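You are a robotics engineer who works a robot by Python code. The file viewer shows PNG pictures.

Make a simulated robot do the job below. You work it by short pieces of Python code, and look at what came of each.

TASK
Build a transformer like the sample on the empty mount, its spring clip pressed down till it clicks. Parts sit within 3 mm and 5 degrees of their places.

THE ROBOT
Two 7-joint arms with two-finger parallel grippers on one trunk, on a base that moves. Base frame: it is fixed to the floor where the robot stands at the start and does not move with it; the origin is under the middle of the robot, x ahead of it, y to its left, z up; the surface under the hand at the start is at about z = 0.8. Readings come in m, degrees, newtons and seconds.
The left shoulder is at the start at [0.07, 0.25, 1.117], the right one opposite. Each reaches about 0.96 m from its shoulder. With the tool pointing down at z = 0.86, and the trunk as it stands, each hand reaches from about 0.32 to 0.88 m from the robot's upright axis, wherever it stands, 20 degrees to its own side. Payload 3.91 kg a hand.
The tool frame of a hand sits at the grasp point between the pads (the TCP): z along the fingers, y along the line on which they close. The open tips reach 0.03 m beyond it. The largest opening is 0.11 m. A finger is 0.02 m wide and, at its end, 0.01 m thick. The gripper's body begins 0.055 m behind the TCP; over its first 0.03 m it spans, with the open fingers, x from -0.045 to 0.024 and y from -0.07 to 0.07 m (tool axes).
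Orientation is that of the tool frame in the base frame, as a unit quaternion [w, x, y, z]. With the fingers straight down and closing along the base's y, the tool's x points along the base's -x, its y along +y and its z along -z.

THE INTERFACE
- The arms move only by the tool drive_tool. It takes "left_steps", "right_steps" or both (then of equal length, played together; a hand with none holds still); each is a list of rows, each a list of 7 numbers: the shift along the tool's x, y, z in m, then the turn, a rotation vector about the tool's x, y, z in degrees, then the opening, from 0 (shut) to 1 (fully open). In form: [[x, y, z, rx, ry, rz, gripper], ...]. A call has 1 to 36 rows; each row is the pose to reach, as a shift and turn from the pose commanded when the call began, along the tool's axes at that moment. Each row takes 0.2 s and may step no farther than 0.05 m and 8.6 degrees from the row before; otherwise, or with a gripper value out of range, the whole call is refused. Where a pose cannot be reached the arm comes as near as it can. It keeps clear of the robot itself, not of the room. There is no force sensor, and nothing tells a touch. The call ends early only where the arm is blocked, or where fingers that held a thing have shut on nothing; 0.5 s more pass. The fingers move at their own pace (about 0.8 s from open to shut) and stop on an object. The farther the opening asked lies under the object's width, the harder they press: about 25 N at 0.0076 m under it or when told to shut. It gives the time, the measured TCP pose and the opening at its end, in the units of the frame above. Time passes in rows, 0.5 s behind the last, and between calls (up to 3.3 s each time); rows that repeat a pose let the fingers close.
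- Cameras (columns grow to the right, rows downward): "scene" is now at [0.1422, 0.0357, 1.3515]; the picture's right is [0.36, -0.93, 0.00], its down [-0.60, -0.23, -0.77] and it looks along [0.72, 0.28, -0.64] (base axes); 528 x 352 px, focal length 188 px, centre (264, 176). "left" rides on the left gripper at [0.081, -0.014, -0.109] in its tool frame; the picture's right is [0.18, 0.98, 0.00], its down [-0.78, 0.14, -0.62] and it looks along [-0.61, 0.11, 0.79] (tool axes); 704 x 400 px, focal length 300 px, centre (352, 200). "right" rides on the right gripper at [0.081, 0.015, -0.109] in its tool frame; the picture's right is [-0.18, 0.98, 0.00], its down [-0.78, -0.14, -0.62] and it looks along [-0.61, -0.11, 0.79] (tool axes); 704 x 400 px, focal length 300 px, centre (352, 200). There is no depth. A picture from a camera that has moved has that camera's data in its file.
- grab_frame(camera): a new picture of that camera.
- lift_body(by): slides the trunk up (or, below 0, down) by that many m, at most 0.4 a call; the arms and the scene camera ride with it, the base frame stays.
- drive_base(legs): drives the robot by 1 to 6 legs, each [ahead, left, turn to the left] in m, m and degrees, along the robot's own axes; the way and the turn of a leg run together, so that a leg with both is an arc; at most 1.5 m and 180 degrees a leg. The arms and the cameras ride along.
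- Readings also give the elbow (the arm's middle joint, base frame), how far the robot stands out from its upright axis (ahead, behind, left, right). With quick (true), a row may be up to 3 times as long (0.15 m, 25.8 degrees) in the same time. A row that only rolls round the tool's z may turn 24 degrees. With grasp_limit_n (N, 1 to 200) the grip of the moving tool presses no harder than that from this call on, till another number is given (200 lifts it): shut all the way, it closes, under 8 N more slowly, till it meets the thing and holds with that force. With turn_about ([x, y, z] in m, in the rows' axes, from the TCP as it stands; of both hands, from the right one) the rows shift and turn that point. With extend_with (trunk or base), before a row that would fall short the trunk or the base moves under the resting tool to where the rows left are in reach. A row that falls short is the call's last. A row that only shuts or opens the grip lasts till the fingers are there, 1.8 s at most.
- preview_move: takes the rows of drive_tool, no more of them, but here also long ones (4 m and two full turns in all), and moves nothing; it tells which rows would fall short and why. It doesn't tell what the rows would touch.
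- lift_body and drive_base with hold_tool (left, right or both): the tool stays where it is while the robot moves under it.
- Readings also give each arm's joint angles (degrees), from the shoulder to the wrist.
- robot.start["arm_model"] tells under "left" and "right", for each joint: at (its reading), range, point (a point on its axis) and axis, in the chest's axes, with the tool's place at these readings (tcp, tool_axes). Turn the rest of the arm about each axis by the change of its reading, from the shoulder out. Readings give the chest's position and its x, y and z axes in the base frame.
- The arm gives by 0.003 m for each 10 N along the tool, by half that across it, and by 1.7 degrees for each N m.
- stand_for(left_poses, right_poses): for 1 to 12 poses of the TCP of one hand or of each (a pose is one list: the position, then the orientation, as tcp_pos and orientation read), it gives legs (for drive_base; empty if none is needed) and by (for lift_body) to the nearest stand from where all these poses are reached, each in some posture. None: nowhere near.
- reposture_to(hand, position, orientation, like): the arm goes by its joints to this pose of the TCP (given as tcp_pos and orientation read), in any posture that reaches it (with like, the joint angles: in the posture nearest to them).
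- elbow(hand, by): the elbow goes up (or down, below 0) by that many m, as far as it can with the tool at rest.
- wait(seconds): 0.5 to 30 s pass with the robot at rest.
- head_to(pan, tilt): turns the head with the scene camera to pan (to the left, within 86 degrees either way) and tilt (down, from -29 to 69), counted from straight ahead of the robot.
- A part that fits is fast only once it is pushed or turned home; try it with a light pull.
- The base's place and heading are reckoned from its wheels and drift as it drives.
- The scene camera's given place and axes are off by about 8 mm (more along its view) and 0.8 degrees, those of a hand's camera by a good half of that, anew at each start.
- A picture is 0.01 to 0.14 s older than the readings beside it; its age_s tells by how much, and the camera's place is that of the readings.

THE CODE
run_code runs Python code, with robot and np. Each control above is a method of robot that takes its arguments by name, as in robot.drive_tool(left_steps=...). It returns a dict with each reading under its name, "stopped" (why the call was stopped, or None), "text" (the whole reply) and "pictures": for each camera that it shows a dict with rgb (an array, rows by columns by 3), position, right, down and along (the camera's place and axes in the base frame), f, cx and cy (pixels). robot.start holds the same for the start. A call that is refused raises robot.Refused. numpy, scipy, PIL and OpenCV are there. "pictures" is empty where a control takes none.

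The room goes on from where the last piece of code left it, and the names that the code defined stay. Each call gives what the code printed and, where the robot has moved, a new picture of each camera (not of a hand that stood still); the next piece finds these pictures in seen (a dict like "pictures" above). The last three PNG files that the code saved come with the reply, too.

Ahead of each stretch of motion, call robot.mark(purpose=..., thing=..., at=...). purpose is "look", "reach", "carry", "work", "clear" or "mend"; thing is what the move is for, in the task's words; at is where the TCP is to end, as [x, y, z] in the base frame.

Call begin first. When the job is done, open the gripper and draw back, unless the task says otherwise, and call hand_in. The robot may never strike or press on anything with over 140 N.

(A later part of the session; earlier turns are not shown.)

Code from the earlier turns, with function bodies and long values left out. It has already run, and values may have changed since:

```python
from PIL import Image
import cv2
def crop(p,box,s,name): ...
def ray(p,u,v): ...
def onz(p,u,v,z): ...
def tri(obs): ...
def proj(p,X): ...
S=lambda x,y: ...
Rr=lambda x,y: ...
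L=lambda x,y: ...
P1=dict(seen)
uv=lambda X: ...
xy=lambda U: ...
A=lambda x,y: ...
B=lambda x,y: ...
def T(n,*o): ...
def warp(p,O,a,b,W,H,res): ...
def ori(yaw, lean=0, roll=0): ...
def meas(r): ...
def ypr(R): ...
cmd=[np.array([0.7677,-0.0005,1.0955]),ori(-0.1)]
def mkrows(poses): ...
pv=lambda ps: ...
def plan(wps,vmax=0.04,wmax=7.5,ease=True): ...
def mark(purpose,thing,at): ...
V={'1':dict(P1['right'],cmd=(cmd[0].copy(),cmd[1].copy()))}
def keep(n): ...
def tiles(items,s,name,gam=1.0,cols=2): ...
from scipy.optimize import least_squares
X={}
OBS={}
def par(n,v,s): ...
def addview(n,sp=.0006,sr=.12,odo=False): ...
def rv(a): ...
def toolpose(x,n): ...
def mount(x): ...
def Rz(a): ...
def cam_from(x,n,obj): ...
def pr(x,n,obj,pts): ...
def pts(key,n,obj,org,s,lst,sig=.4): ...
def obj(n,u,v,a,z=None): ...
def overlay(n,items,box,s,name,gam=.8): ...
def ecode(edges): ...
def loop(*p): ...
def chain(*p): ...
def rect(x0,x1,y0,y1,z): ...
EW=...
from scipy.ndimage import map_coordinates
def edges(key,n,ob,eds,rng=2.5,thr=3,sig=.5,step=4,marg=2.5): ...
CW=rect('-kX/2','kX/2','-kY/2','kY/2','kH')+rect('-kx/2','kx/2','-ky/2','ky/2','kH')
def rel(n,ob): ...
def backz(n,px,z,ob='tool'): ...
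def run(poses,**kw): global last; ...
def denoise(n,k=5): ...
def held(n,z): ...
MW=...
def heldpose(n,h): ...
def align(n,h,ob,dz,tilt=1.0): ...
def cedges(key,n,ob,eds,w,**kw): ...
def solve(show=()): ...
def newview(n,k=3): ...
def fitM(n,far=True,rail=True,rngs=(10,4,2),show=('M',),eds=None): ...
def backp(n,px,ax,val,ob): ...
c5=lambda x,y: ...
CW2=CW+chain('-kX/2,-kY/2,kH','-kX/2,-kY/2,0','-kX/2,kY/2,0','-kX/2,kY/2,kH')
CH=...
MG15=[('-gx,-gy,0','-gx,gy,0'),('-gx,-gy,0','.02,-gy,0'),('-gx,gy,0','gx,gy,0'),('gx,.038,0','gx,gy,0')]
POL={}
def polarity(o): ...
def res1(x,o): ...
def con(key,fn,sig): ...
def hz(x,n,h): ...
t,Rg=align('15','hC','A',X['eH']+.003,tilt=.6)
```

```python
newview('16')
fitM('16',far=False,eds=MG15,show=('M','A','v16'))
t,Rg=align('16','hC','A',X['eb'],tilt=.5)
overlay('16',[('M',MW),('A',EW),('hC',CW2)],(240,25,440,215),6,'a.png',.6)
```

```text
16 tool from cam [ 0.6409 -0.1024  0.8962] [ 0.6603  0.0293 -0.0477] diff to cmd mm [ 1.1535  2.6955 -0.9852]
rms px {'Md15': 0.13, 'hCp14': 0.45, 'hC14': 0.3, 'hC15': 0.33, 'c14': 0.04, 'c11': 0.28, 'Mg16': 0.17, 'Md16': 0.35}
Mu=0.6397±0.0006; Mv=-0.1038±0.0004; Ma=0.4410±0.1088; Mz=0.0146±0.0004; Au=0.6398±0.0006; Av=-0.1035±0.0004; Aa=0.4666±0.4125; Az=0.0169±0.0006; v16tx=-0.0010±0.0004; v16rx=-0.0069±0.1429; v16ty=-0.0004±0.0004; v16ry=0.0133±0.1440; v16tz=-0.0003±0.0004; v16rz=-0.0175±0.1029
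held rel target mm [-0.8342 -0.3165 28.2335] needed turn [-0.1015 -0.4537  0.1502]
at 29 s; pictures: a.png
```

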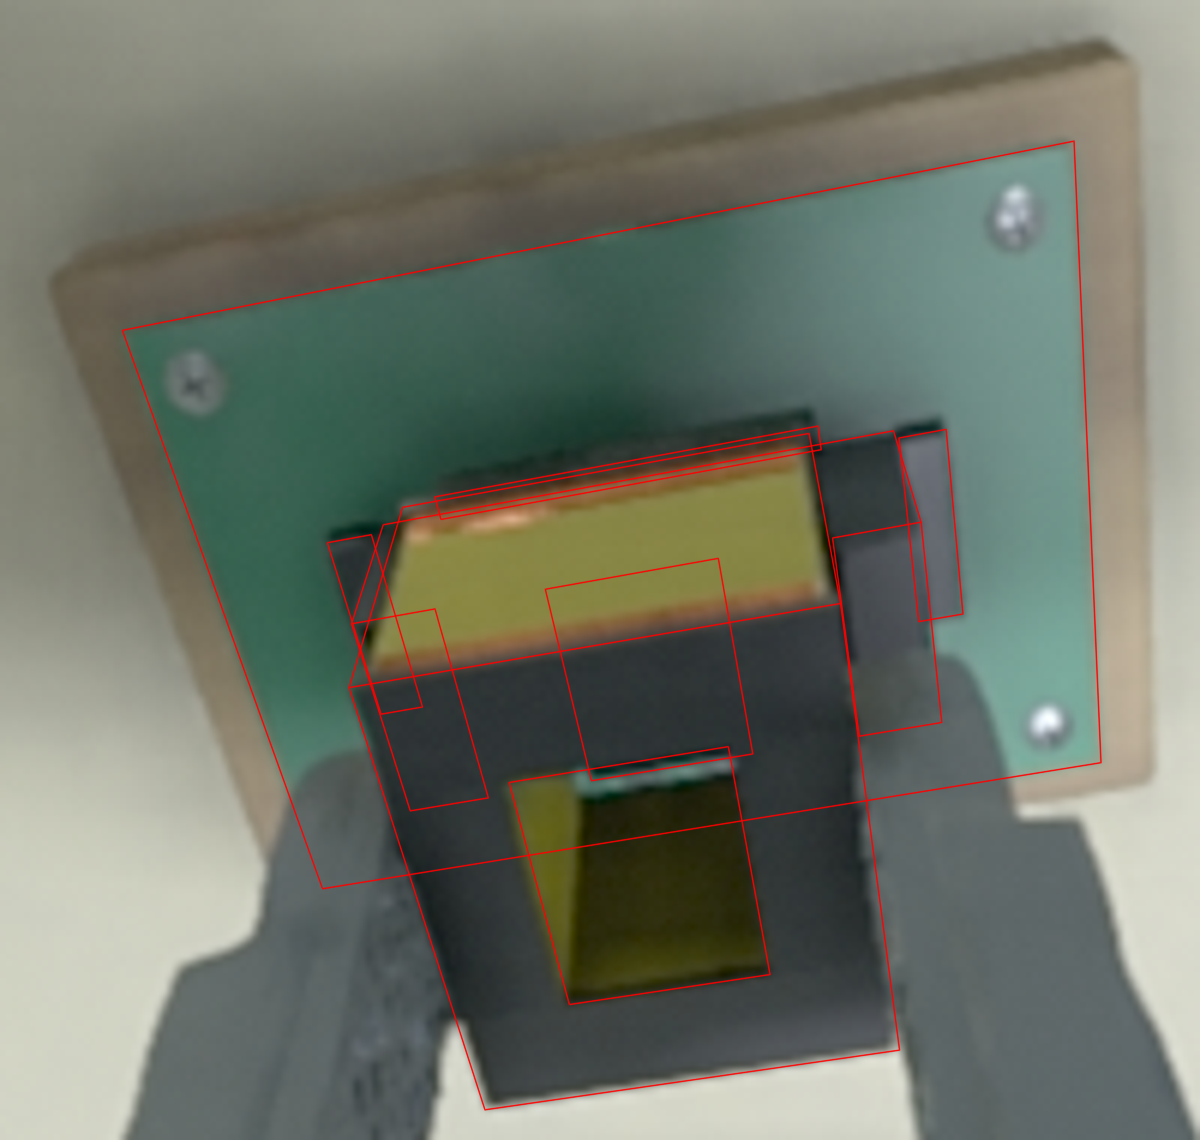

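```python
tC=t+[-.0002,0,0]; RC=Rg
mark('carry','coil',tC)
r=run([(tC+[0,0,dz],RC,0) for dz in (.0192,.017,.0148,.0125)])
```

```text
rows 4 stopped None t 29.7
cmd [ 0.6402 -0.1047  0.8891] [ 1.0575  0.3305 -0.1685] 
meas [ 0.6392 -0.1049  0.8897] [1.1034 0.3621 0.0182] w 0.0364 [88.0, 41.5, -94.0, 123.1, -94.9, 86.1, -99.4] elbow [ 0.5609 -0.4657  1.1049] chest z 1.1171
at 30 s; pictures: scene, right
```

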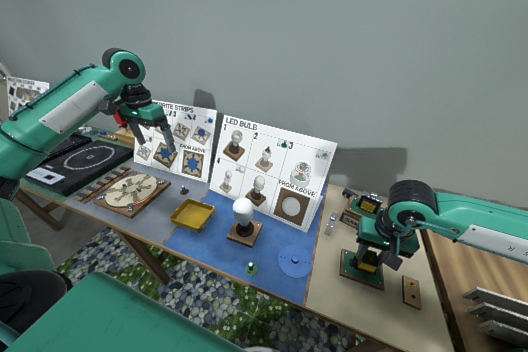

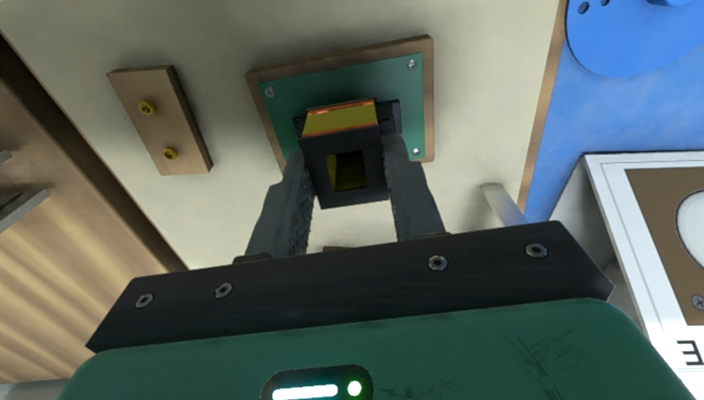

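```python
newview('17')
def reheld(new,old):
    held(new,X[old+'tz'])
    for k in 'xyz':
        X[new+'t'+k]=X[old+'t'+k]; X[new+'r'+k]=X[old+'r'+k]
fitM('17',far=False,rail=False,eds=MG15,show=('M','v17'))
t,Rg=align('17','hC','A',X['eb'],tilt=.5)
print((toolpose(X,'17')[0]-cmd[0])*1000,(toolpose(X,'16')[0]-V['16']['cmd'][0])*1000)
overlay('17',[('M',MW),('A',EW),('hC',CW2)],(240,25,440,215),6,'a.png',.6)
```

```text
17 tool from cam [ 0.6398 -0.1027  0.8884] [1.1265 0.4453 0.1027] diff to cmd mm [-0.3872  2.0197 -0.6889]
rms px {'hCp14': 0.45, 'hC14': 0.3, 'hC15': 0.33, 'c14': 0.04, 'c11': 0.28, 'Mg16': 0.16, 'Md16': 0.35, 'Mg17': 0.14}
Mu=0.6397±0.0005; Mv=-0.1038±0.0004; Ma=0.4409±0.1060; Mz=0.0146±0.0004; v17tx=-0.0001±0.0004; v17rx=0.0022±0.1428; v17ty=-0.0003±0.0004; v17ry=-0.0118±0.1440; v17tz=-0.0001±0.0004; v17rz=-0.0150±0.1006
held rel target mm [-1.0368 -0.4027 20.6043] needed turn [-0.2679 -0.0115 -0.3198]
[-0.7883  0.642  -0.1868] [ 0.2252  1.2441 -0.6003]
at 30 s; pictures: a.png
```

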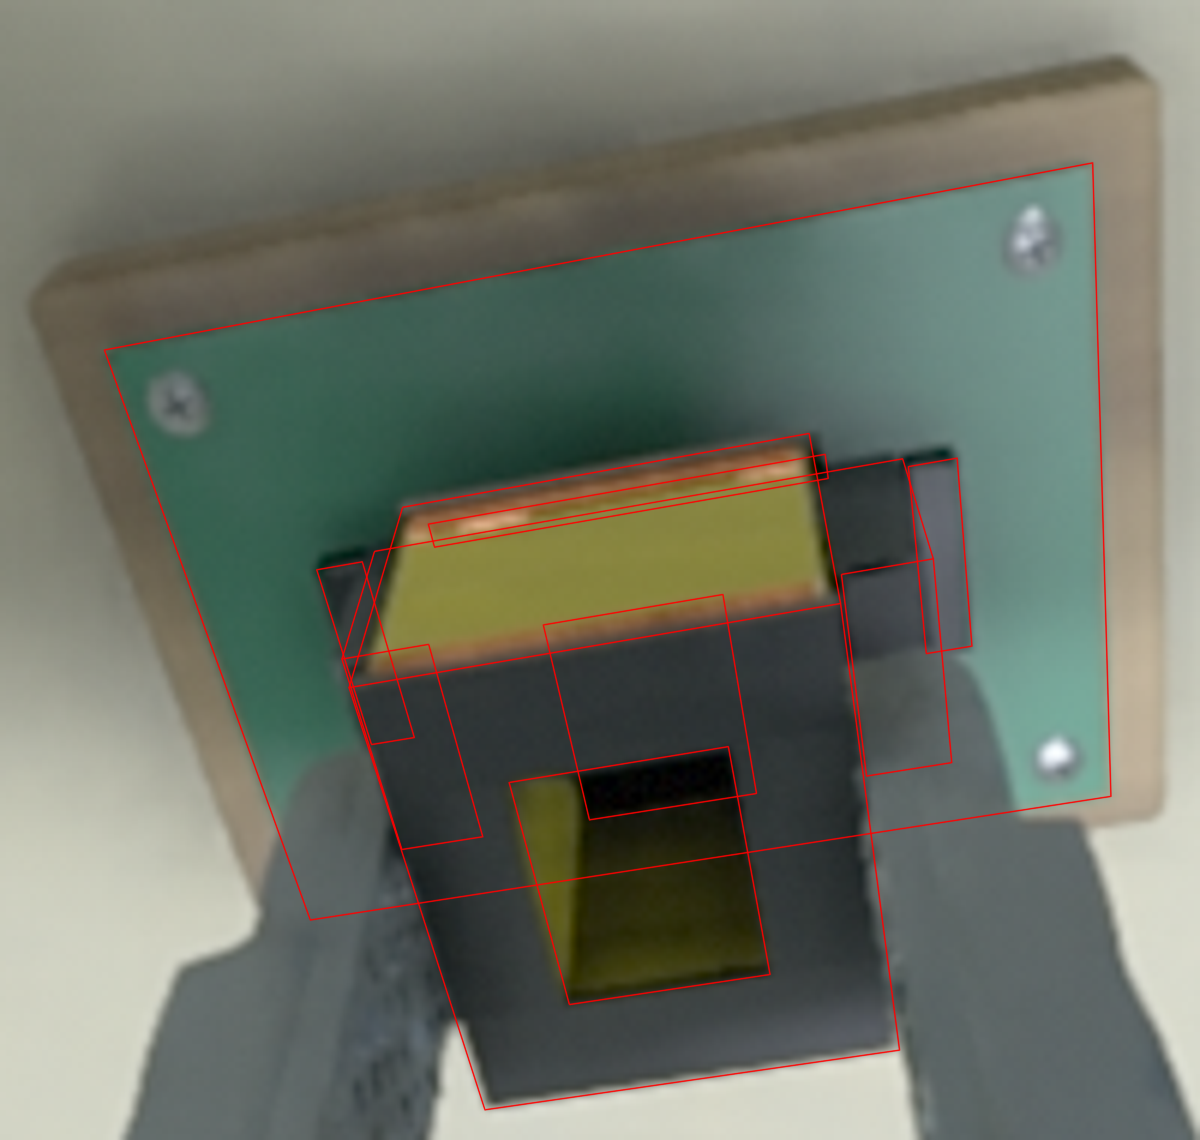

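```python
tC=t+[-.0003,-.0001,0]; RC=Rg
mark('carry','coil',tC)
r=run([(tC+[0,0,dz],RC,0) for dz in (.0095,.0055,.002,-.0003)])
if not r['stopped'] and meas(r)[0][2]<tC[2]+.003:
    t=tC+[0.003,-0.002,.045]
    mark('clear','coil',t)
    r=run([(tC,RC,.46),(tC+[0,0,.001],RC,.46),(tC+[0,0,.012],RC,.5),(tC+[0,0,.03],RC,.56),(t,RC,.62)])
```

```text
rows 4 stopped None t 30.8
cmd [ 0.6409 -0.1043  0.8759] [ 0.7385  0.3341 -0.3026] 
meas [ 0.6392 -0.1036  0.8764] [ 0.6011  0.4419 -0.1209] w 0.0364 [86.8, 41.3, -94.8, 122.7, -96.4, 85.5, -98.9] elbow [ 0.5626 -0.4667  1.1004] chest z 1.1172
rows 5 stopped None t 32.6
cmd [ 0.6439 -0.1063  0.9212] [ 0.7385  0.3341 -0.3026] 
meas [ 0.6435 -0.1065  0.9201] [ 0.4909  0.2714 -0.3115] w 0.0684 [90.5, 41.7, -91.5, 122.6, -90.9, 88.9, -99.6] elbow [ 0.5626 -0.466   1.1179] chest z 1.1171
at 33 s; pictures: scene, right
```

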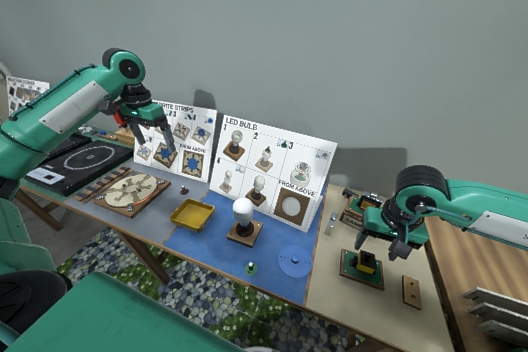

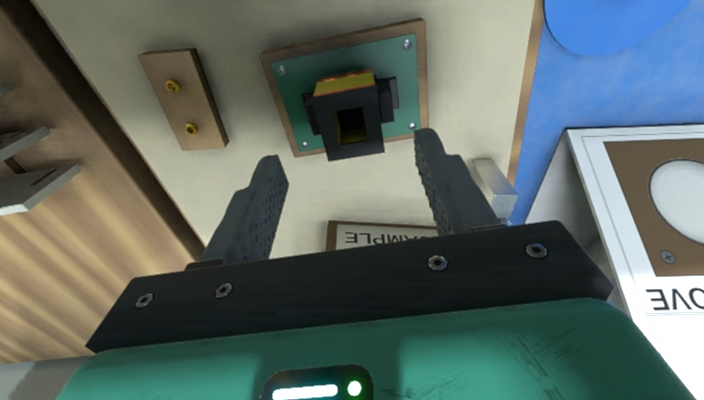

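```python
newview('18')
fitM('18',far=False,rail=False,eds=[('-gx,-gy,0','-gx,gy,0'),('-gx,-gy,0','gx,-gy,0'),('-gx,gy,0','.02,gy,0'),('gx,-gy,0','gx,-.03,0')],show=())
obj('B',X['Au']-.0005,X['Av'],X['Aa'],X['Az']+X['eb'])
CB=[CW[0],CW[1],CW[3],CW[4],CW[5],('-kX/2,-kY/2,0','-kX/2,kY/2,0'),('0.005,kY/2,kH','kX/2,kY/2,kH')]
for rng in (2,1.2): edges('B18','18','B',CB,rng=rng,thr=2,step=6); solve()
solve(('M','A','B','v18'))
overlay('18',[('M',MW),('B',CW2)],(245,10,445,170),6,'a.png',.6)
obj('D',.925,-.063,-25)
pts('D1','1','D',(125,0),5,[('-eT/2,-eL/2,eH+.001',935,826),('-eT/2,eL/2,eH+.001',1118,866),('eT/2,eL/2,eH+.001',1101,923),('eT/2,-eL/2,eH+.001',924,881),('-eT/2,eL/2,.001',1118,826)],.6)
solve(('D',))
overlay('1',[('D',rect('-eT/2','eT/2','-eL/2','eL/2','eH+.001'))],(290,130,440,250),8,'b.png')
```

```text
18 tool from cam [ 0.6436 -0.107   0.9198] [ 0.6153  0.2056 -0.2204] diff to cmd mm [-0.2381 -0.6603 -1.4167]
rms px {'hC15': 0.34, 'c14': 0.06, 'c11': 0.29, 'Mg16': 0.16, 'Md16': 0.35, 'Mg17': 0.14, 'Mg18': 0.16, 'B18': 0.36}
Mu=0.6397±0.0005; Mv=-0.1039±0.0004; Ma=0.4409±0.1040; Mz=0.0146±0.0004; Au=0.6398±0.0006; Av=-0.1035±0.0004; Aa=0.4679±0.4119; Az=0.0168±0.0006; v18tx=-0.0000±0.0004; v18rx=0.0017±0.1422; v18ty=0.0006±0.0004; v18ry=-0.0604±0.1325; v18tz=0.0004±0.0004; v18rz=0.0161±0.1053; Bu=0.6392±0.0006; Bv=-0.1042±0.0004; Ba=0.7374±0.3558; Bz=0.0254±0.0008
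rms px {'c14': 0.06, 'c11': 0.29, 'Mg16': 0.16, 'Md16': 0.35, 'Mg17': 0.14, 'Mg18': 0.16, 'B18': 0.36, 'D1': 0.25}
Du=0.9238±0.0009; Dv=-0.0619±0.0007; Da=-26.1417±0.9654
at 33 s; pictures: a.png, b.png
```

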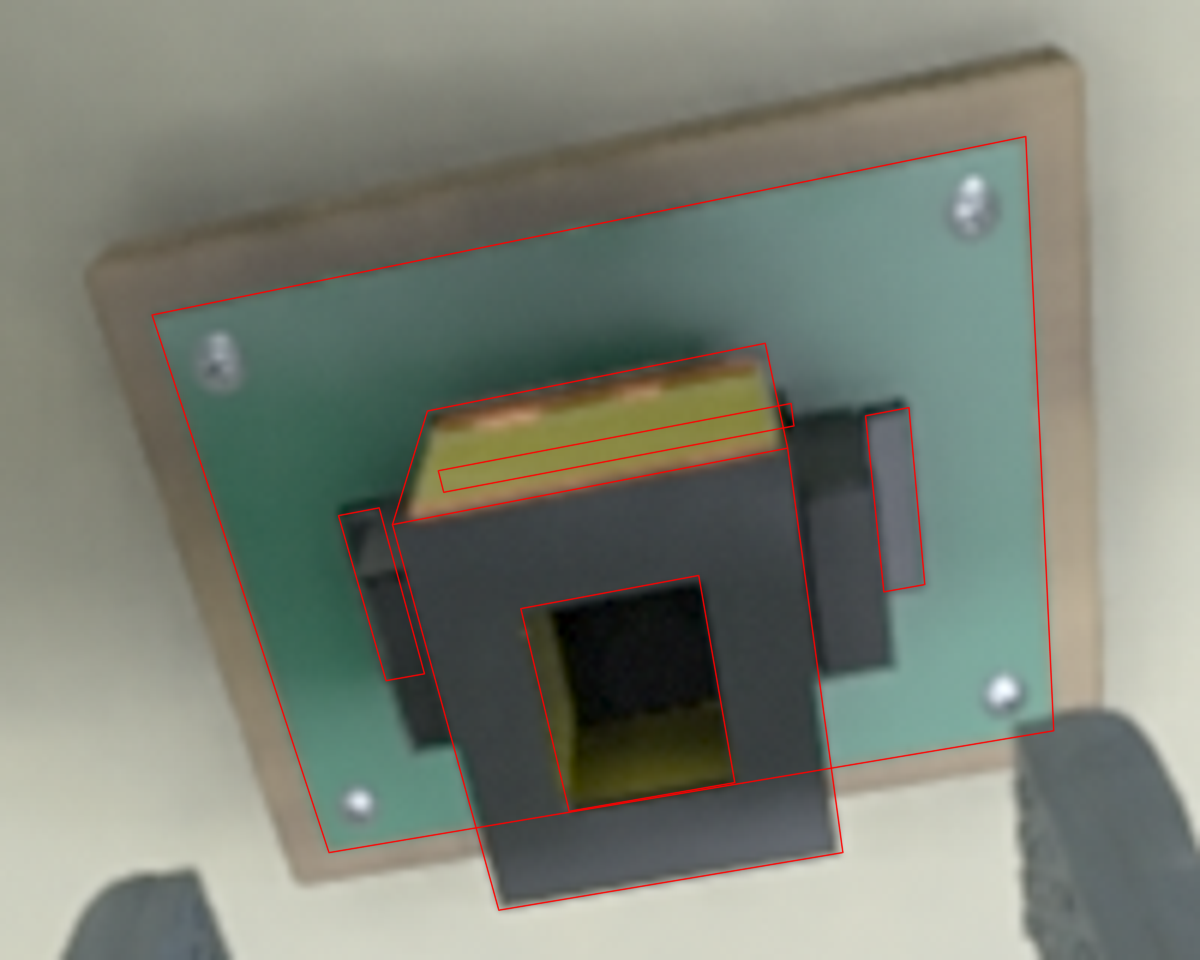

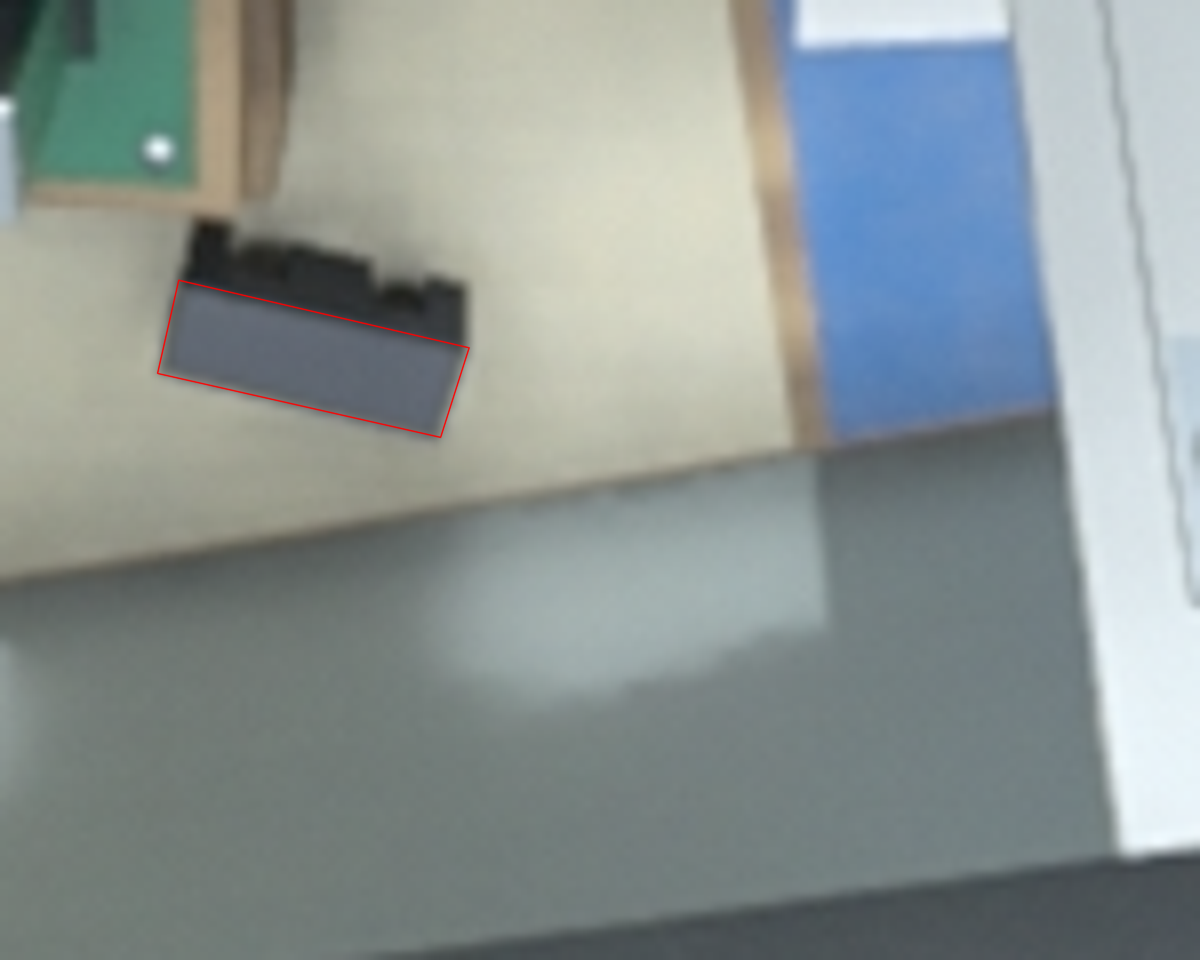

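```python
def campic(n):
    R,t=cam_from(X,n,'w'); return dict(rgb=V[n]['rgb'].astype(np.uint8),position=xy(-R.T@t),right=xy(R[0]),down=xy(R[1]),along=xy(R[2]),f=300.4*X['fs'],cx=352,cy=200)
def W(ob,p): return np.array([X[ob+'u'],X[ob+'v'],X['zt']+X.get(ob+'z',0)])+Rz(X[ob+'a'])@np.array(eval(p,{},X))
# calibrate scene camera on known points
K=[(W('M','mx,my,0'),(251,621)),(W('M','-mx,my,0'),(244,767)),(W('M','mx,-my,0'),(503,707)),(W('M','-mx,-my,0'),(516,862)),(W('S','-mx,-my,0'),(507,362)),(W('S','mx,-my,0'),(539,276)),(W('C','-kX/2,-kY/2,kH'),(826,580)),(W('C','kX/2,kY/2,kH'),(675,479)),(W('D','eT/2,eL/2,eH'),(250,103)),(W('E','-eT/2,-eL/2,0'),(736,439))]
def adj(p,a):
    q=dict(p); R=rv(a[3:]); q['position']=p['position']+a[:3]
    for k in('right','down','along'): q[k]=R@p[k]
    return q
f=lambda a:np.r_[np.concatenate([proj(adj(P1['scene'],a),xy(w))-[315+q[0]/8,175+q[1]/8] for w,q in K])/.4,a[:3]/.006,a[3:]/.6]
SA=least_squares(f,np.zeros(6)).x; print(SA,np.abs(f(SA)[:-6]).mean()*.4)
rows=[]
for u in (0.99,1.02,1.05):
    a=warp(adj(V['4s'],SA),[u,0.1,1.1],[0,-1,0],[0,0,-1],600,330,.001)
    b=warp(campic('4'),[u,0.1,1.1],[0,-1,0],[0,0,-1],600,330,.001)
    im=np.hstack([a,b]); im=np.clip((im.astype(float)-60)*2.2,0,255).astype(np.uint8)
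    im[::50]=(255,0,0); im[:,::50]=(255,0,0); rows.append(im)
Image.fromarray(np.vstack(rows)).save('a.png')
tiles([(V['2s'],(400,100,520,215)),(V['13s'],(385,150,505,265)),(V['2s'],(90,40,210,155)),(P1['scene'],(315,30,435,145))],5.5,'b.png',.7)
def plane(p,a,b):
    o,d1=ray(p,*a);o,d2=ray(p,*b); n=np.cross(d1,d2); n/=np.linalg.norm(n); return uv(n),n@o
pl=[plane(campic('1'),(416.5,135),(430,236)),plane(campic('18'),(566,129),(655,399))]
for z in (.8,.9,.95,1.0,1.05,1.09):
    print(z,np.linalg.solve([pl[0][0],pl[1][0],[0,0,1]],[pl[0][1],pl[1][1],z]))
print('back edge',uv(onz(campic('1'),290,202.5,.7995)),uv(onz(campic('1'),421,181,.7995)))
crop(V['18']['rgb'].astype(np.uint8),(450,100,704,400),3,'c.png')
```

```text
[ 0.0017 -0.0038 -0.0014 -0.4568  0.4875  0.702 ] 0.2585671666186755
0.8 [0.6955 0.0612 0.8   ]
0.9 [0.7564 0.0539 0.9   ]
0.95 [0.7869 0.0502 0.95  ]
1.0 [0.8173 0.0466 1.    ]
1.05 [0.8477 0.0429 1.05  ]
1.09 [0.8721 0.04   1.09  ]
back edge [ 0.9816 -0.1454  0.7995] [0.979  0.0765 0.7995]
at 33 s; pictures: a.png, b.png, c.png
```

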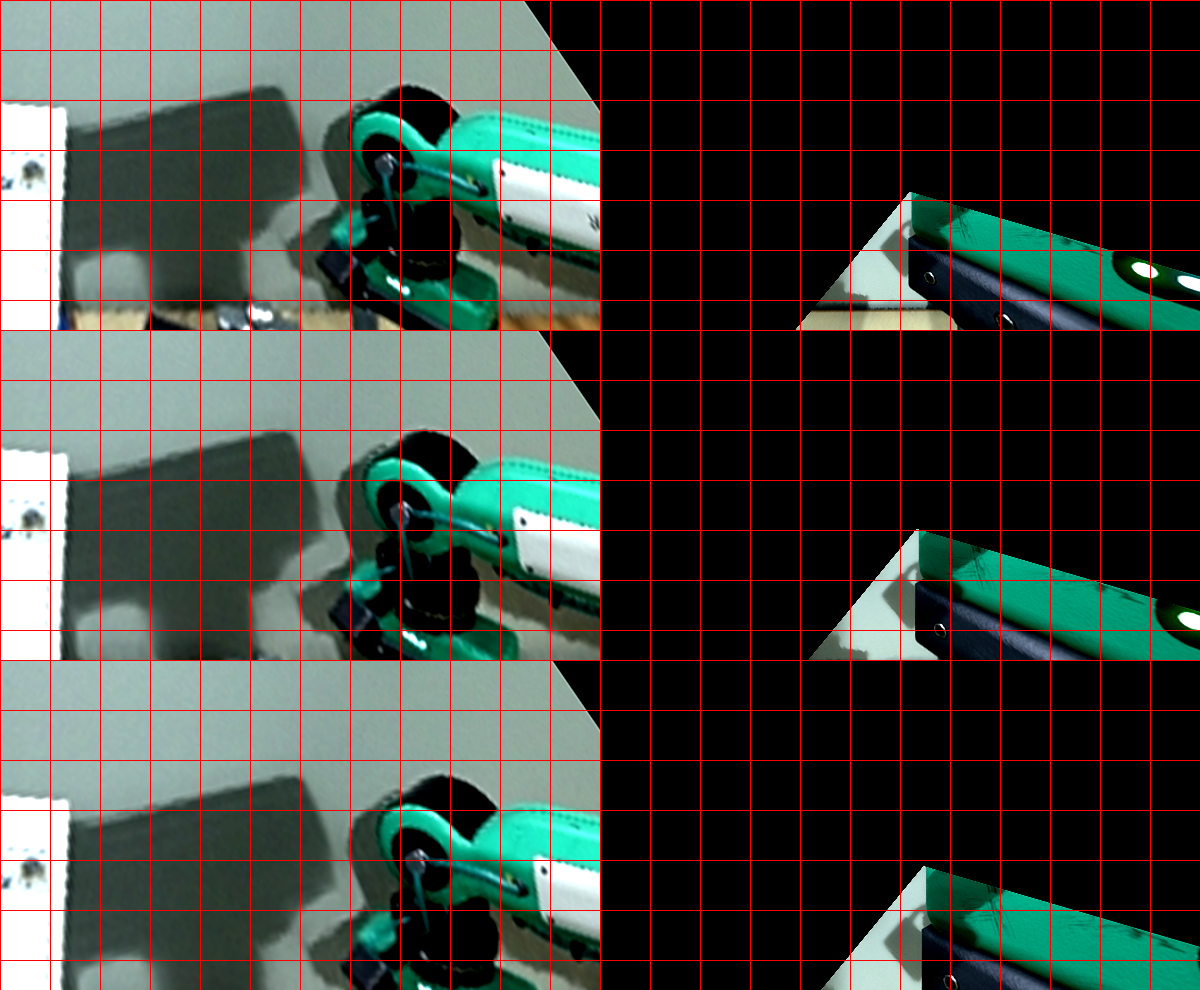

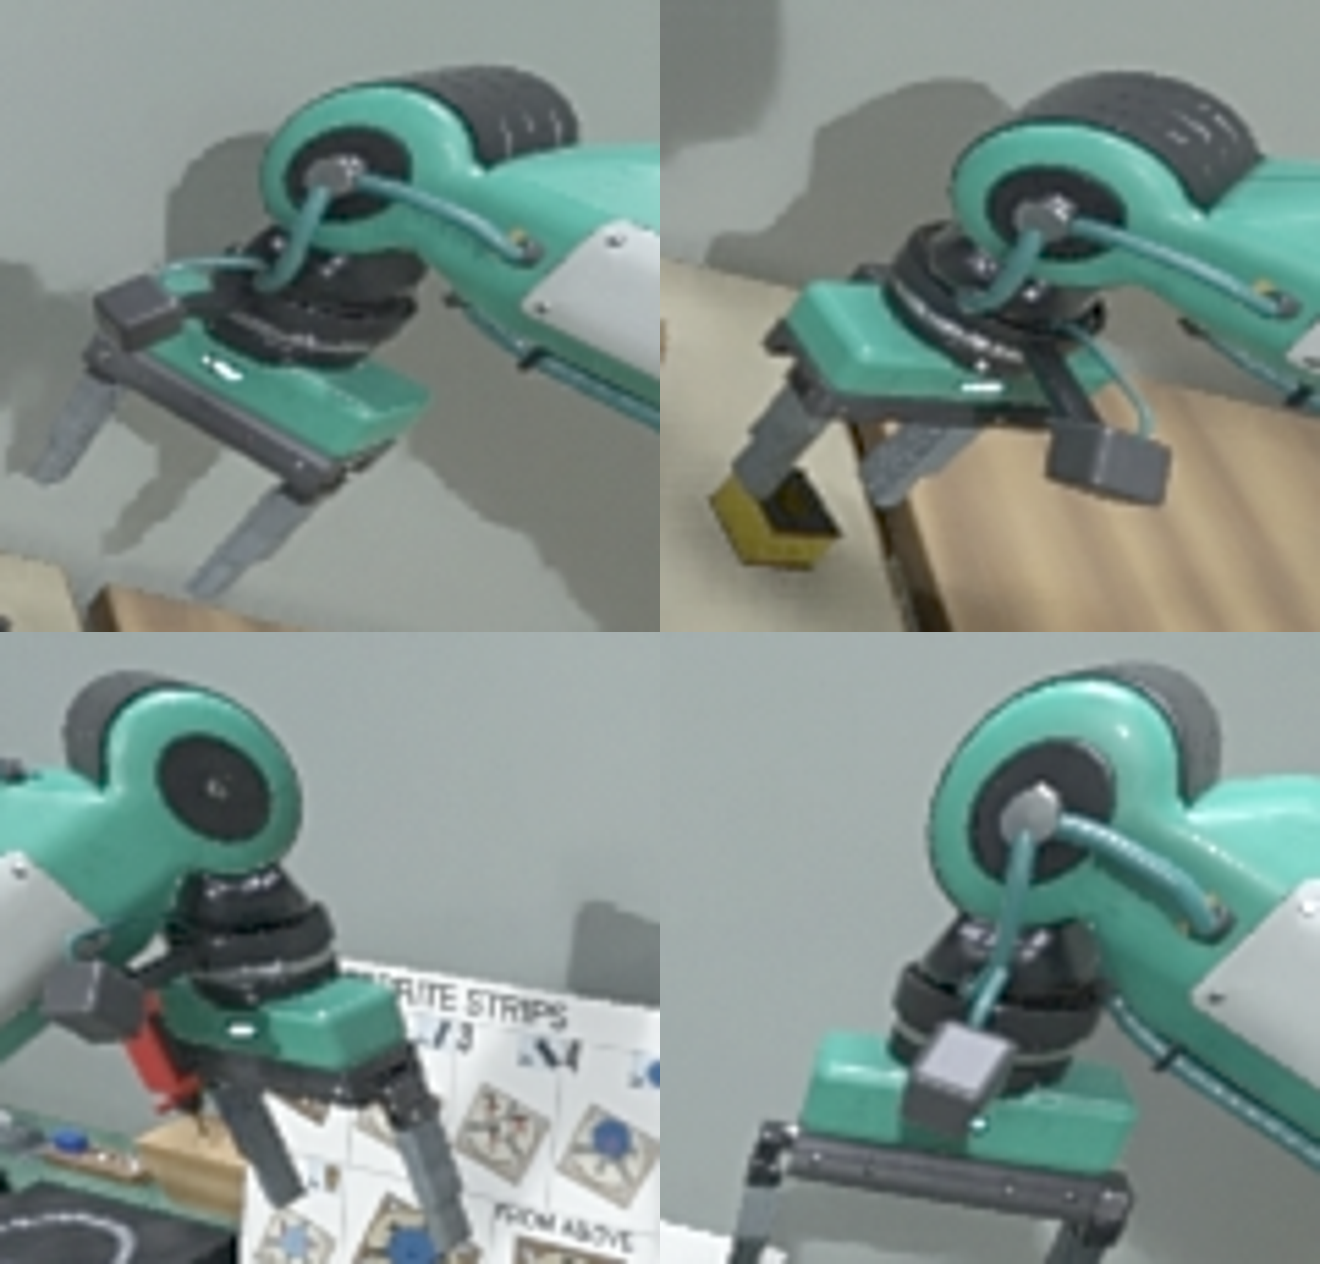

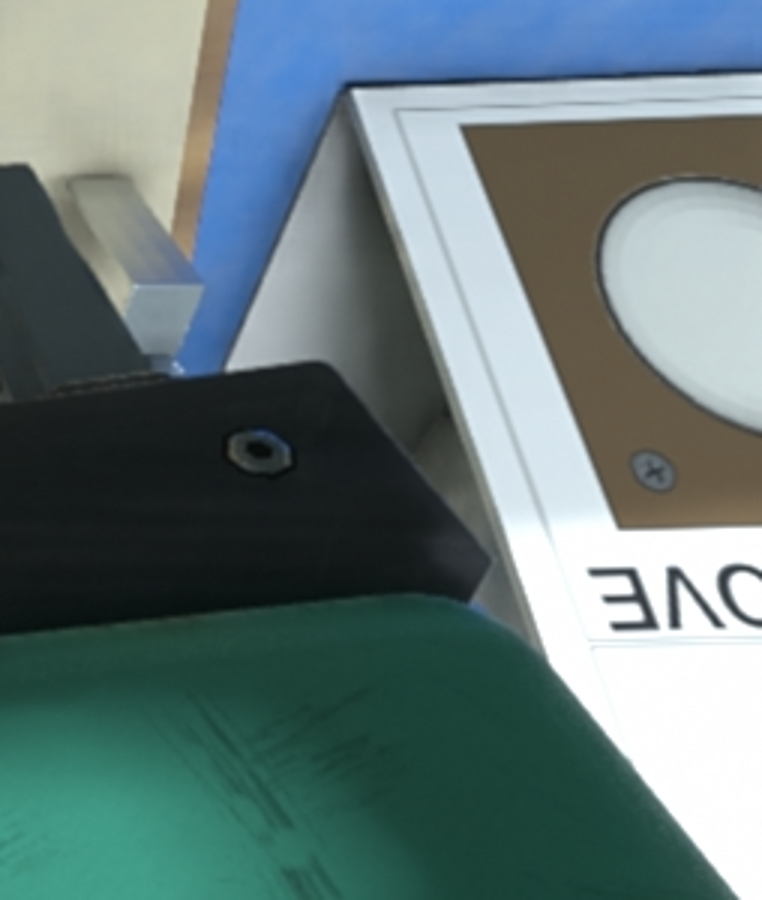

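```python
def box3(x0,x1,y0,y1,z0,z1):
    c=[np.array([x,y,z]) for x in(x0,x1) for y in(y0,y1) for z in(z0,z1)]
    return [(c[i],c[j]) for i in range(8) for j in range(i) if bin(i^j).count('1')==1]
def sov(n,box,s,eds):
    p=adj(V[n+'s'],SA); a=(255*(p['rgb']/255.)**.7).astype(np.uint8)
    im=Image.fromarray(a).crop(box); im=np.array(im.resize((int(im.width*s),int(im.height*s)),Image.BICUBIC)); pt,Rt=toolpose(X,n)
    for e in eds:
        q=((proj(p,xy(pt+np.array(e)@Rt.T))-box[:2])*s).astype(int); cv2.line(im,tuple(map(int,q[0])),tuple(map(int,q[1])),(255,0,0),1,cv2.LINE_AA)
    return im
eds=box3(-.024,.024,-.06,.06,-.055,-.10)
Image.fromarray(np.vstack([np.hstack([sov('2',(410,105,505,200),7,eds),sov('13',(395,155,490,250),7,eds)]),np.hstack([sov('18',(345,160,440,255),7,eds),sov('5',(385,140,480,235),7,eds)])])).save('a.png')
print(backp('18',(557,221),0,.024,'tool'),backp('18',(614,285),0,.024,'tool'),backp('18',(135,279),0,.024,'tool'),backp('18',(86,347),0,.024,'tool'),backp('18',(695,399),0,.024,'tool'))
```

```text
[ 24.      53.5081 -56.2211] [ 24.      54.203  -73.6623] [ 24.     -51.8507 -56.6639] [ 24.     -52.3835 -74.5292] [ 24.      52.605  -91.6285]
at 33 s; pictures: a.png
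```

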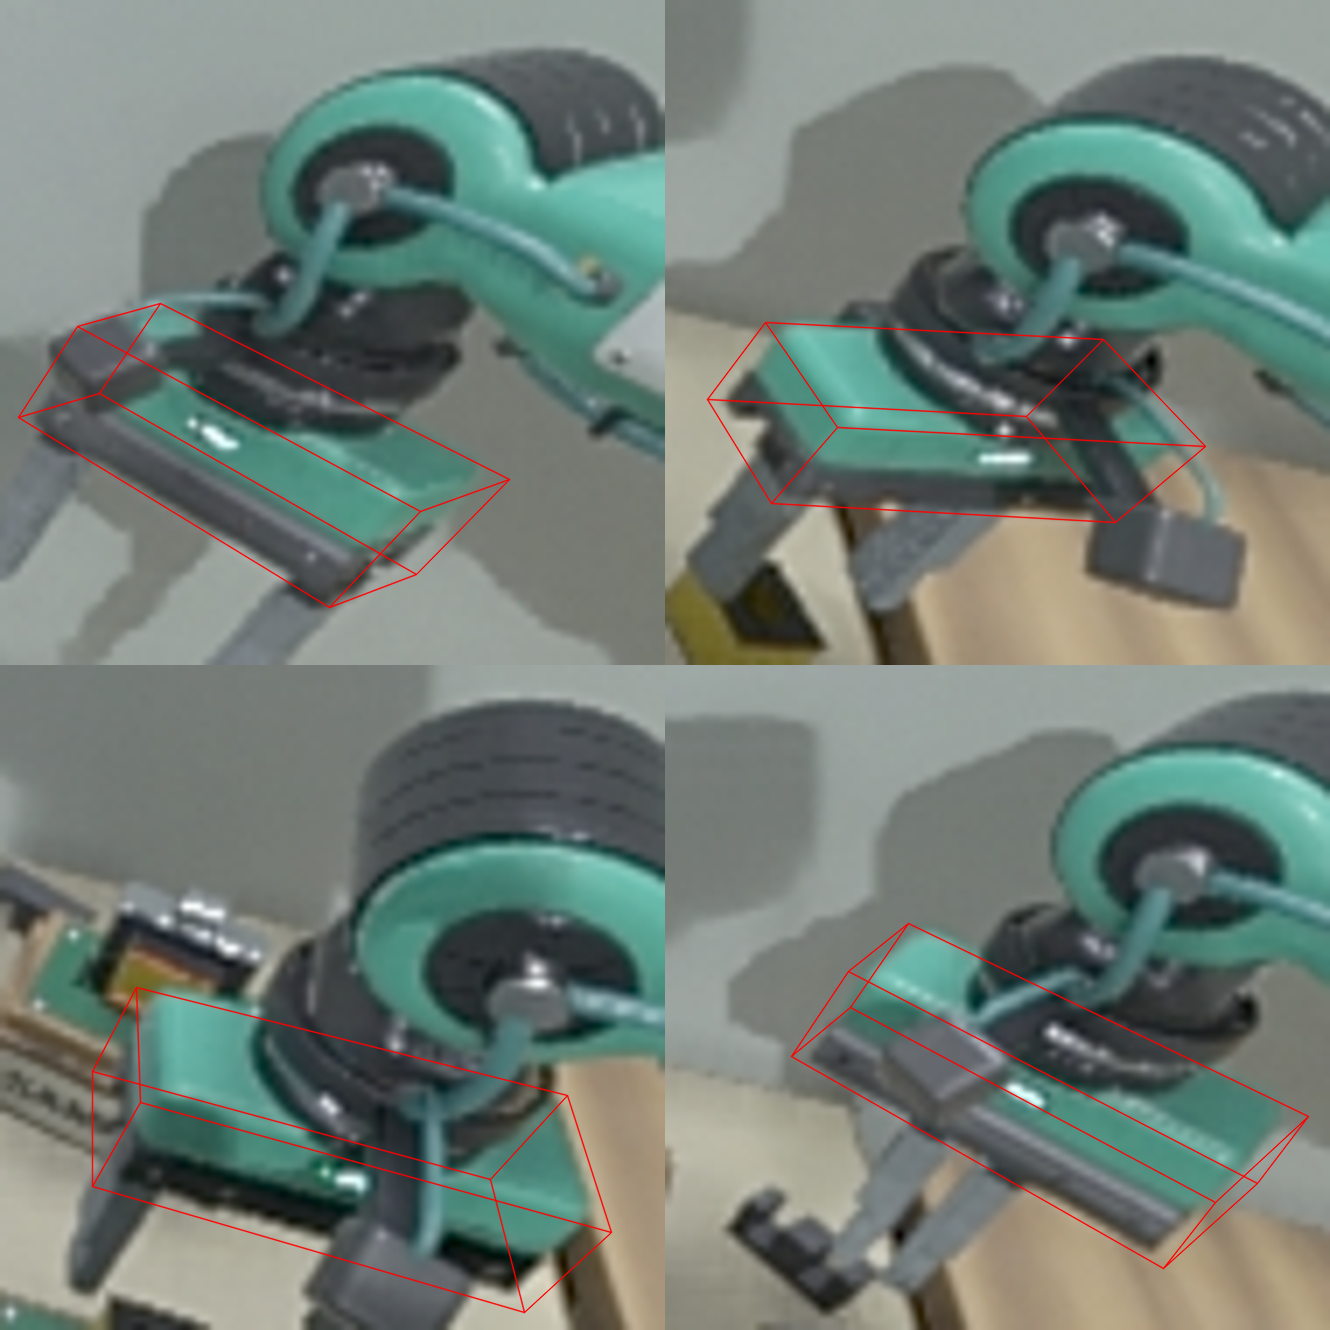

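```python
RD=ori(X['Da'],6,-.1)
g=np.array([X['Du'],X['Dv'],X['zt']+.0175])-RD@[0,0,.021]
t=g+[0,0,.04]; print(g)
ps=plan([([0.71,-0.098,0.975],ori(-6,1),.64),([0.80,-0.08,0.997],ori(-16,4),.66),([0.895,-0.062,0.975],ori(-25,6),.66),(g+[0,0,.085],RD,.66),(t,RD,.66)],vmax=.038)
txt=robot.preview_move(right_steps=mkrows(ps))['text']; print(txt)
if 'short' not in txt:
    mark('reach','upper E core',t); r=run(ps)
```

```text
[ 0.9219 -0.0609  0.838 ]
every row is in reach
rows 11 stopped None t 35.2
cmd [ 0.9219 -0.0609  0.878 ] [-26.1417   6.      -0.1   ] 
meas [ 0.9212 -0.0608  0.877 ] [-26.105    5.9701   0.1413] w 0.0722 [87.6, 16.7, -93.5, 64.6, -96.1, 83.3, -105.5] elbow [ 0.638  -0.3145  1.0985] chest z 1.1157
at 35 s; pictures: scene, right
```

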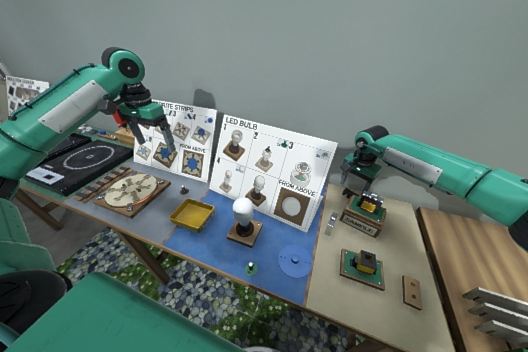

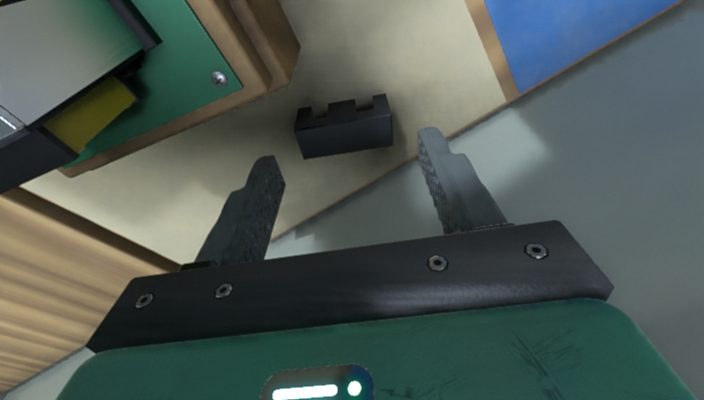

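```python
newview('19')
par('d0',.001,.0007); par('d1',.026,.0007); par('dw',.0185,.001)
DW=rect('-eT/2','eT/2','-eL/2','eL/2','d1')+chain('-eT/2,-eL/2,d1','-eT/2,-eL/2,d0','-eT/2,-eL/2+eo,d0','-eT/2,-eL/2+eo,dw','-eT/2,-ec/2,dw','-eT/2,-ec/2,d0','-eT/2,ec/2,d0','-eT/2,ec/2,dw','-eT/2,eL/2-eo,dw','-eT/2,eL/2-eo,d0','-eT/2,eL/2,d0','-eT/2,eL/2,d1')
overlay('19',[('D',DW)],(275,75,415,175),9,'a.png',.6)
tiles([(V['19'],(0,0,260,200))],5,'b.png',.6)
```

```text
19 tool from cam [ 0.9217 -0.0597  0.8778] [-26.0441   5.9278   0.1938] diff to cmd mm [-0.1492  1.1364 -0.1683]
at 35 s; pictures: a.png, b.png
```

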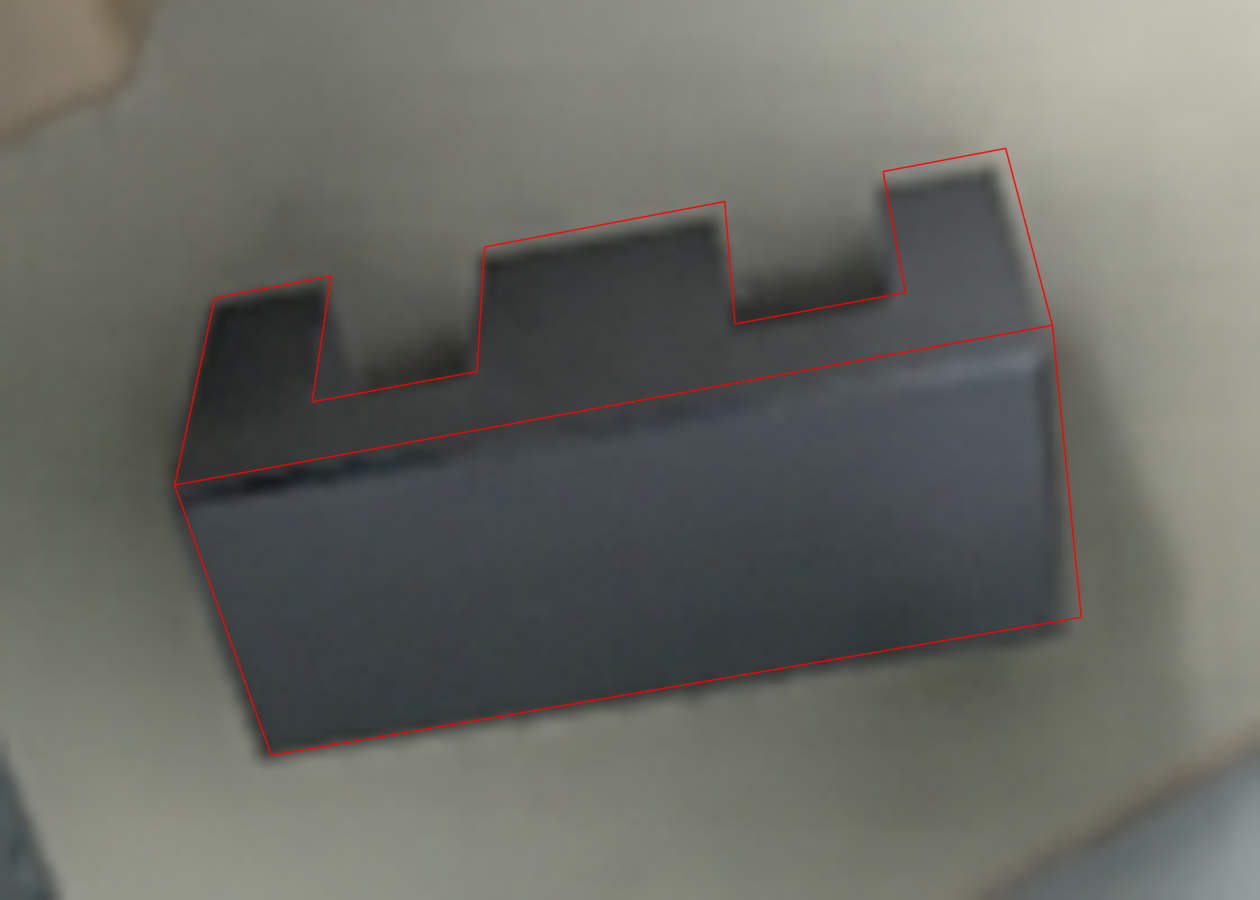

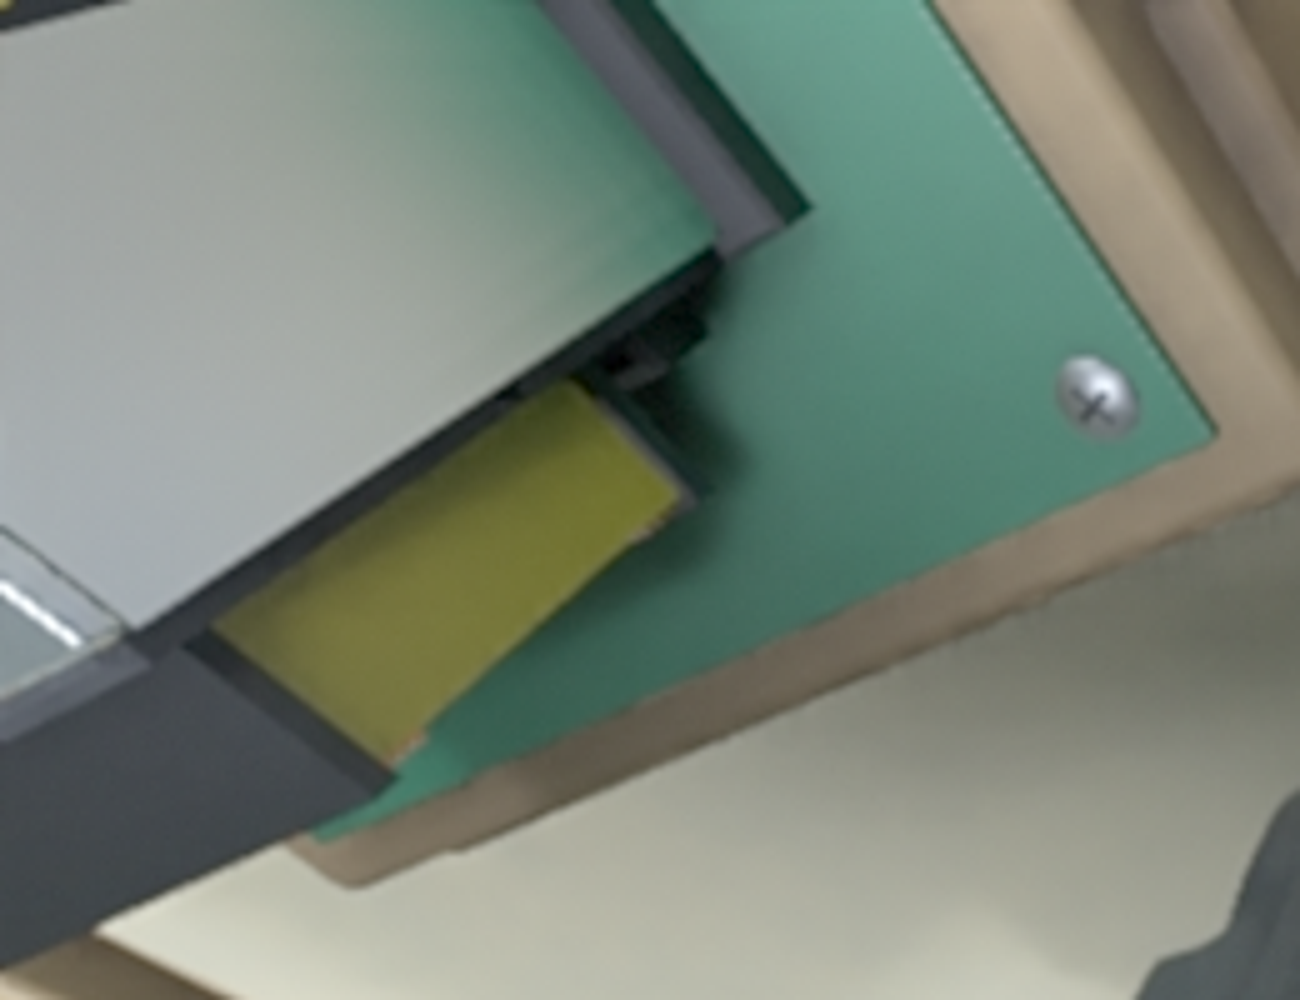

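```python
pts('D19p','19','D',(275,75),9,[('-eT/2,-eL/2,d0',212,306),('-eT/2,eL/2,d0',997,167),('-eT/2,-ec/2,d0',481,261),('-eT/2,ec/2,d0',719,215),('eT/2,-eL/2,d1',260,763),('eT/2,eL/2,d1',1069,634),('-eT/2,eL/2-eo,d0',878,188),('-eT/2,-eL/2+eo,d0',330,285)],.6)
pts('S19','19','S',(0,0),5,[('mx,my,ms',1097,397),('gx,gy,0',1217,437),('sx,so,0',815,209),('gx,-gy,0',325,842)],.8)
solve()
DS=[DW[1],DW[2],DW[0],DW[4],DW[5],DW[8],DW[9],DW[10],DW[12],DW[13],DW[14]]
edges('D19','19','D',DS,rng=1.3,thr=2)
solve(('D','d','S','v19','c','z'))
d=rel('19','D')
print('clip leg foot',backp('19',(716/5,243/5),1,.029,'S'),'top',backp('19',(128/5,632/5),1,.029,'S'))
```

```text
rms px {'Md16': 0.34, 'Mg17': 0.14, 'Mg18': 0.16, 'B18': 0.36, 'D1': 0.34, 'D19p': 0.23, 'S19': 0.48, 'D19': 0.21}
ctx=-0.0038±0.0005; crx=-0.4025±0.0877; cty=0.0010±0.0003; cry=0.2734±0.1117; ctz=0.0023±0.0010; crz=0.3162±0.0872; zt=0.7997±0.0011; Su=0.8202±0.0006; Sv=-0.1029±0.0004; Sa=-14.4942±0.1476; Sz=0.0644±0.0006; Du=0.9243±0.0007; Dv=-0.0620±0.0006; Da=-26.9501±0.2448; v19tx=0.0002±0.0005; v19rx=-0.0202±0.1342; v19ty=0.0007±0.0005; v19ry=0.0350±0.1396; v19tz=-0.0003±0.0005; v19rz=0.0224±0.1231; d0=0.0010±0.0005; d1=0.0259±0.0004; dw=0.0185±0.0010
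D in tool mm [ 4.5335 -1.3343 77.3893] world d [  2.6096  -2.5157 -77.4479] yaw diff -0.9319083928766965 tool [ 0.9217 -0.0595  0.8771] [-26.0182   5.9052   0.1602]
clip leg foot [ 9.2541 29.      5.9268] top [ 9.047  29.     55.3532]
at 35 s; pictures: none, as the robot has not moved
```

```python
pt,Rt=toolpose(X,'19')
RD=ori(-27.05,6.05,-.25)
g=np.array([X['Du'],X['Dv'],X['zt']+.0165])-ori(X['Da'],6)@[0,0,.0205]
t=cmd[0]+(g-pt)
mark('reach','upper E core',t)
ps=plan([(t,RD,.62)],vmax=.016)
ps+=[(t,RD,0.0),(t,RD,0.0)]
r=run(ps)
```

```text
rows 5 stopped None t 36.9
cmd [ 0.9226 -0.0624  0.8374] [-27.05   6.05  -0.25] 
meas [ 0.9223 -0.0611  0.8373] [-27.1283   5.9644  -0.0348] w 0.0547 [84.8, 16.0, -94.6, 62.8, -97.6, 80.6, -104.9] elbow [ 0.6357 -0.3084  1.082 ] chest z 1.1157
at 37 s; pictures: scene, right
```

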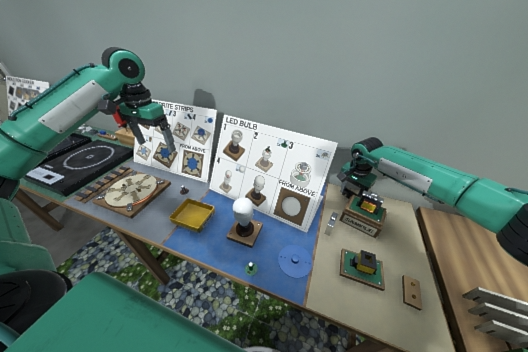

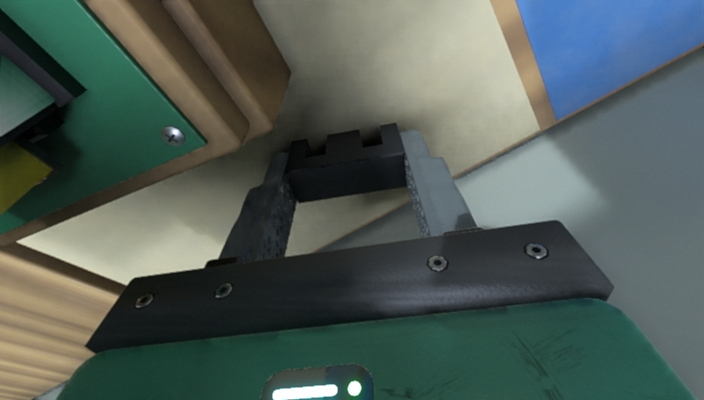

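```python
newview('20',2)
p0=cmd[0].copy()
tH=np.array([X['Bu']-.002,X['Bv'],0.91])
mark('carry','upper E core',tH)
ps=plan([(p0+[0,0,.075],RD,0),([0.895,-0.07,0.98],ori(-23,6),0),([0.815,-0.085,1.0],ori(-13,6),0),([0.735,-0.095,0.985],ori(-5,6),0)],vmax=.032)
r=run([(p0+[0,0,.004],cmd[1],0)]+ps)
```

```text
20 tool from cam [ 0.9234 -0.0611  0.8371] [-27.0988   5.8514  -0.0548] diff to cmd mm [ 0.7924  1.3008 -0.261 ]
rows 12 stopped None t 39.9
cmd [ 0.735 -0.095  0.985] [-5.  6. -0.] 
meas [ 0.7338 -0.0962  0.9866] [-5.2496  6.2565  0.1538] w 0.0547 [95.9, 36.9, -88.7, 109.1, -90.0, 91.4, -102.6] elbow [ 0.5772 -0.4434  1.1567] chest z 1.1201
at 40 s; pictures: scene, right
```

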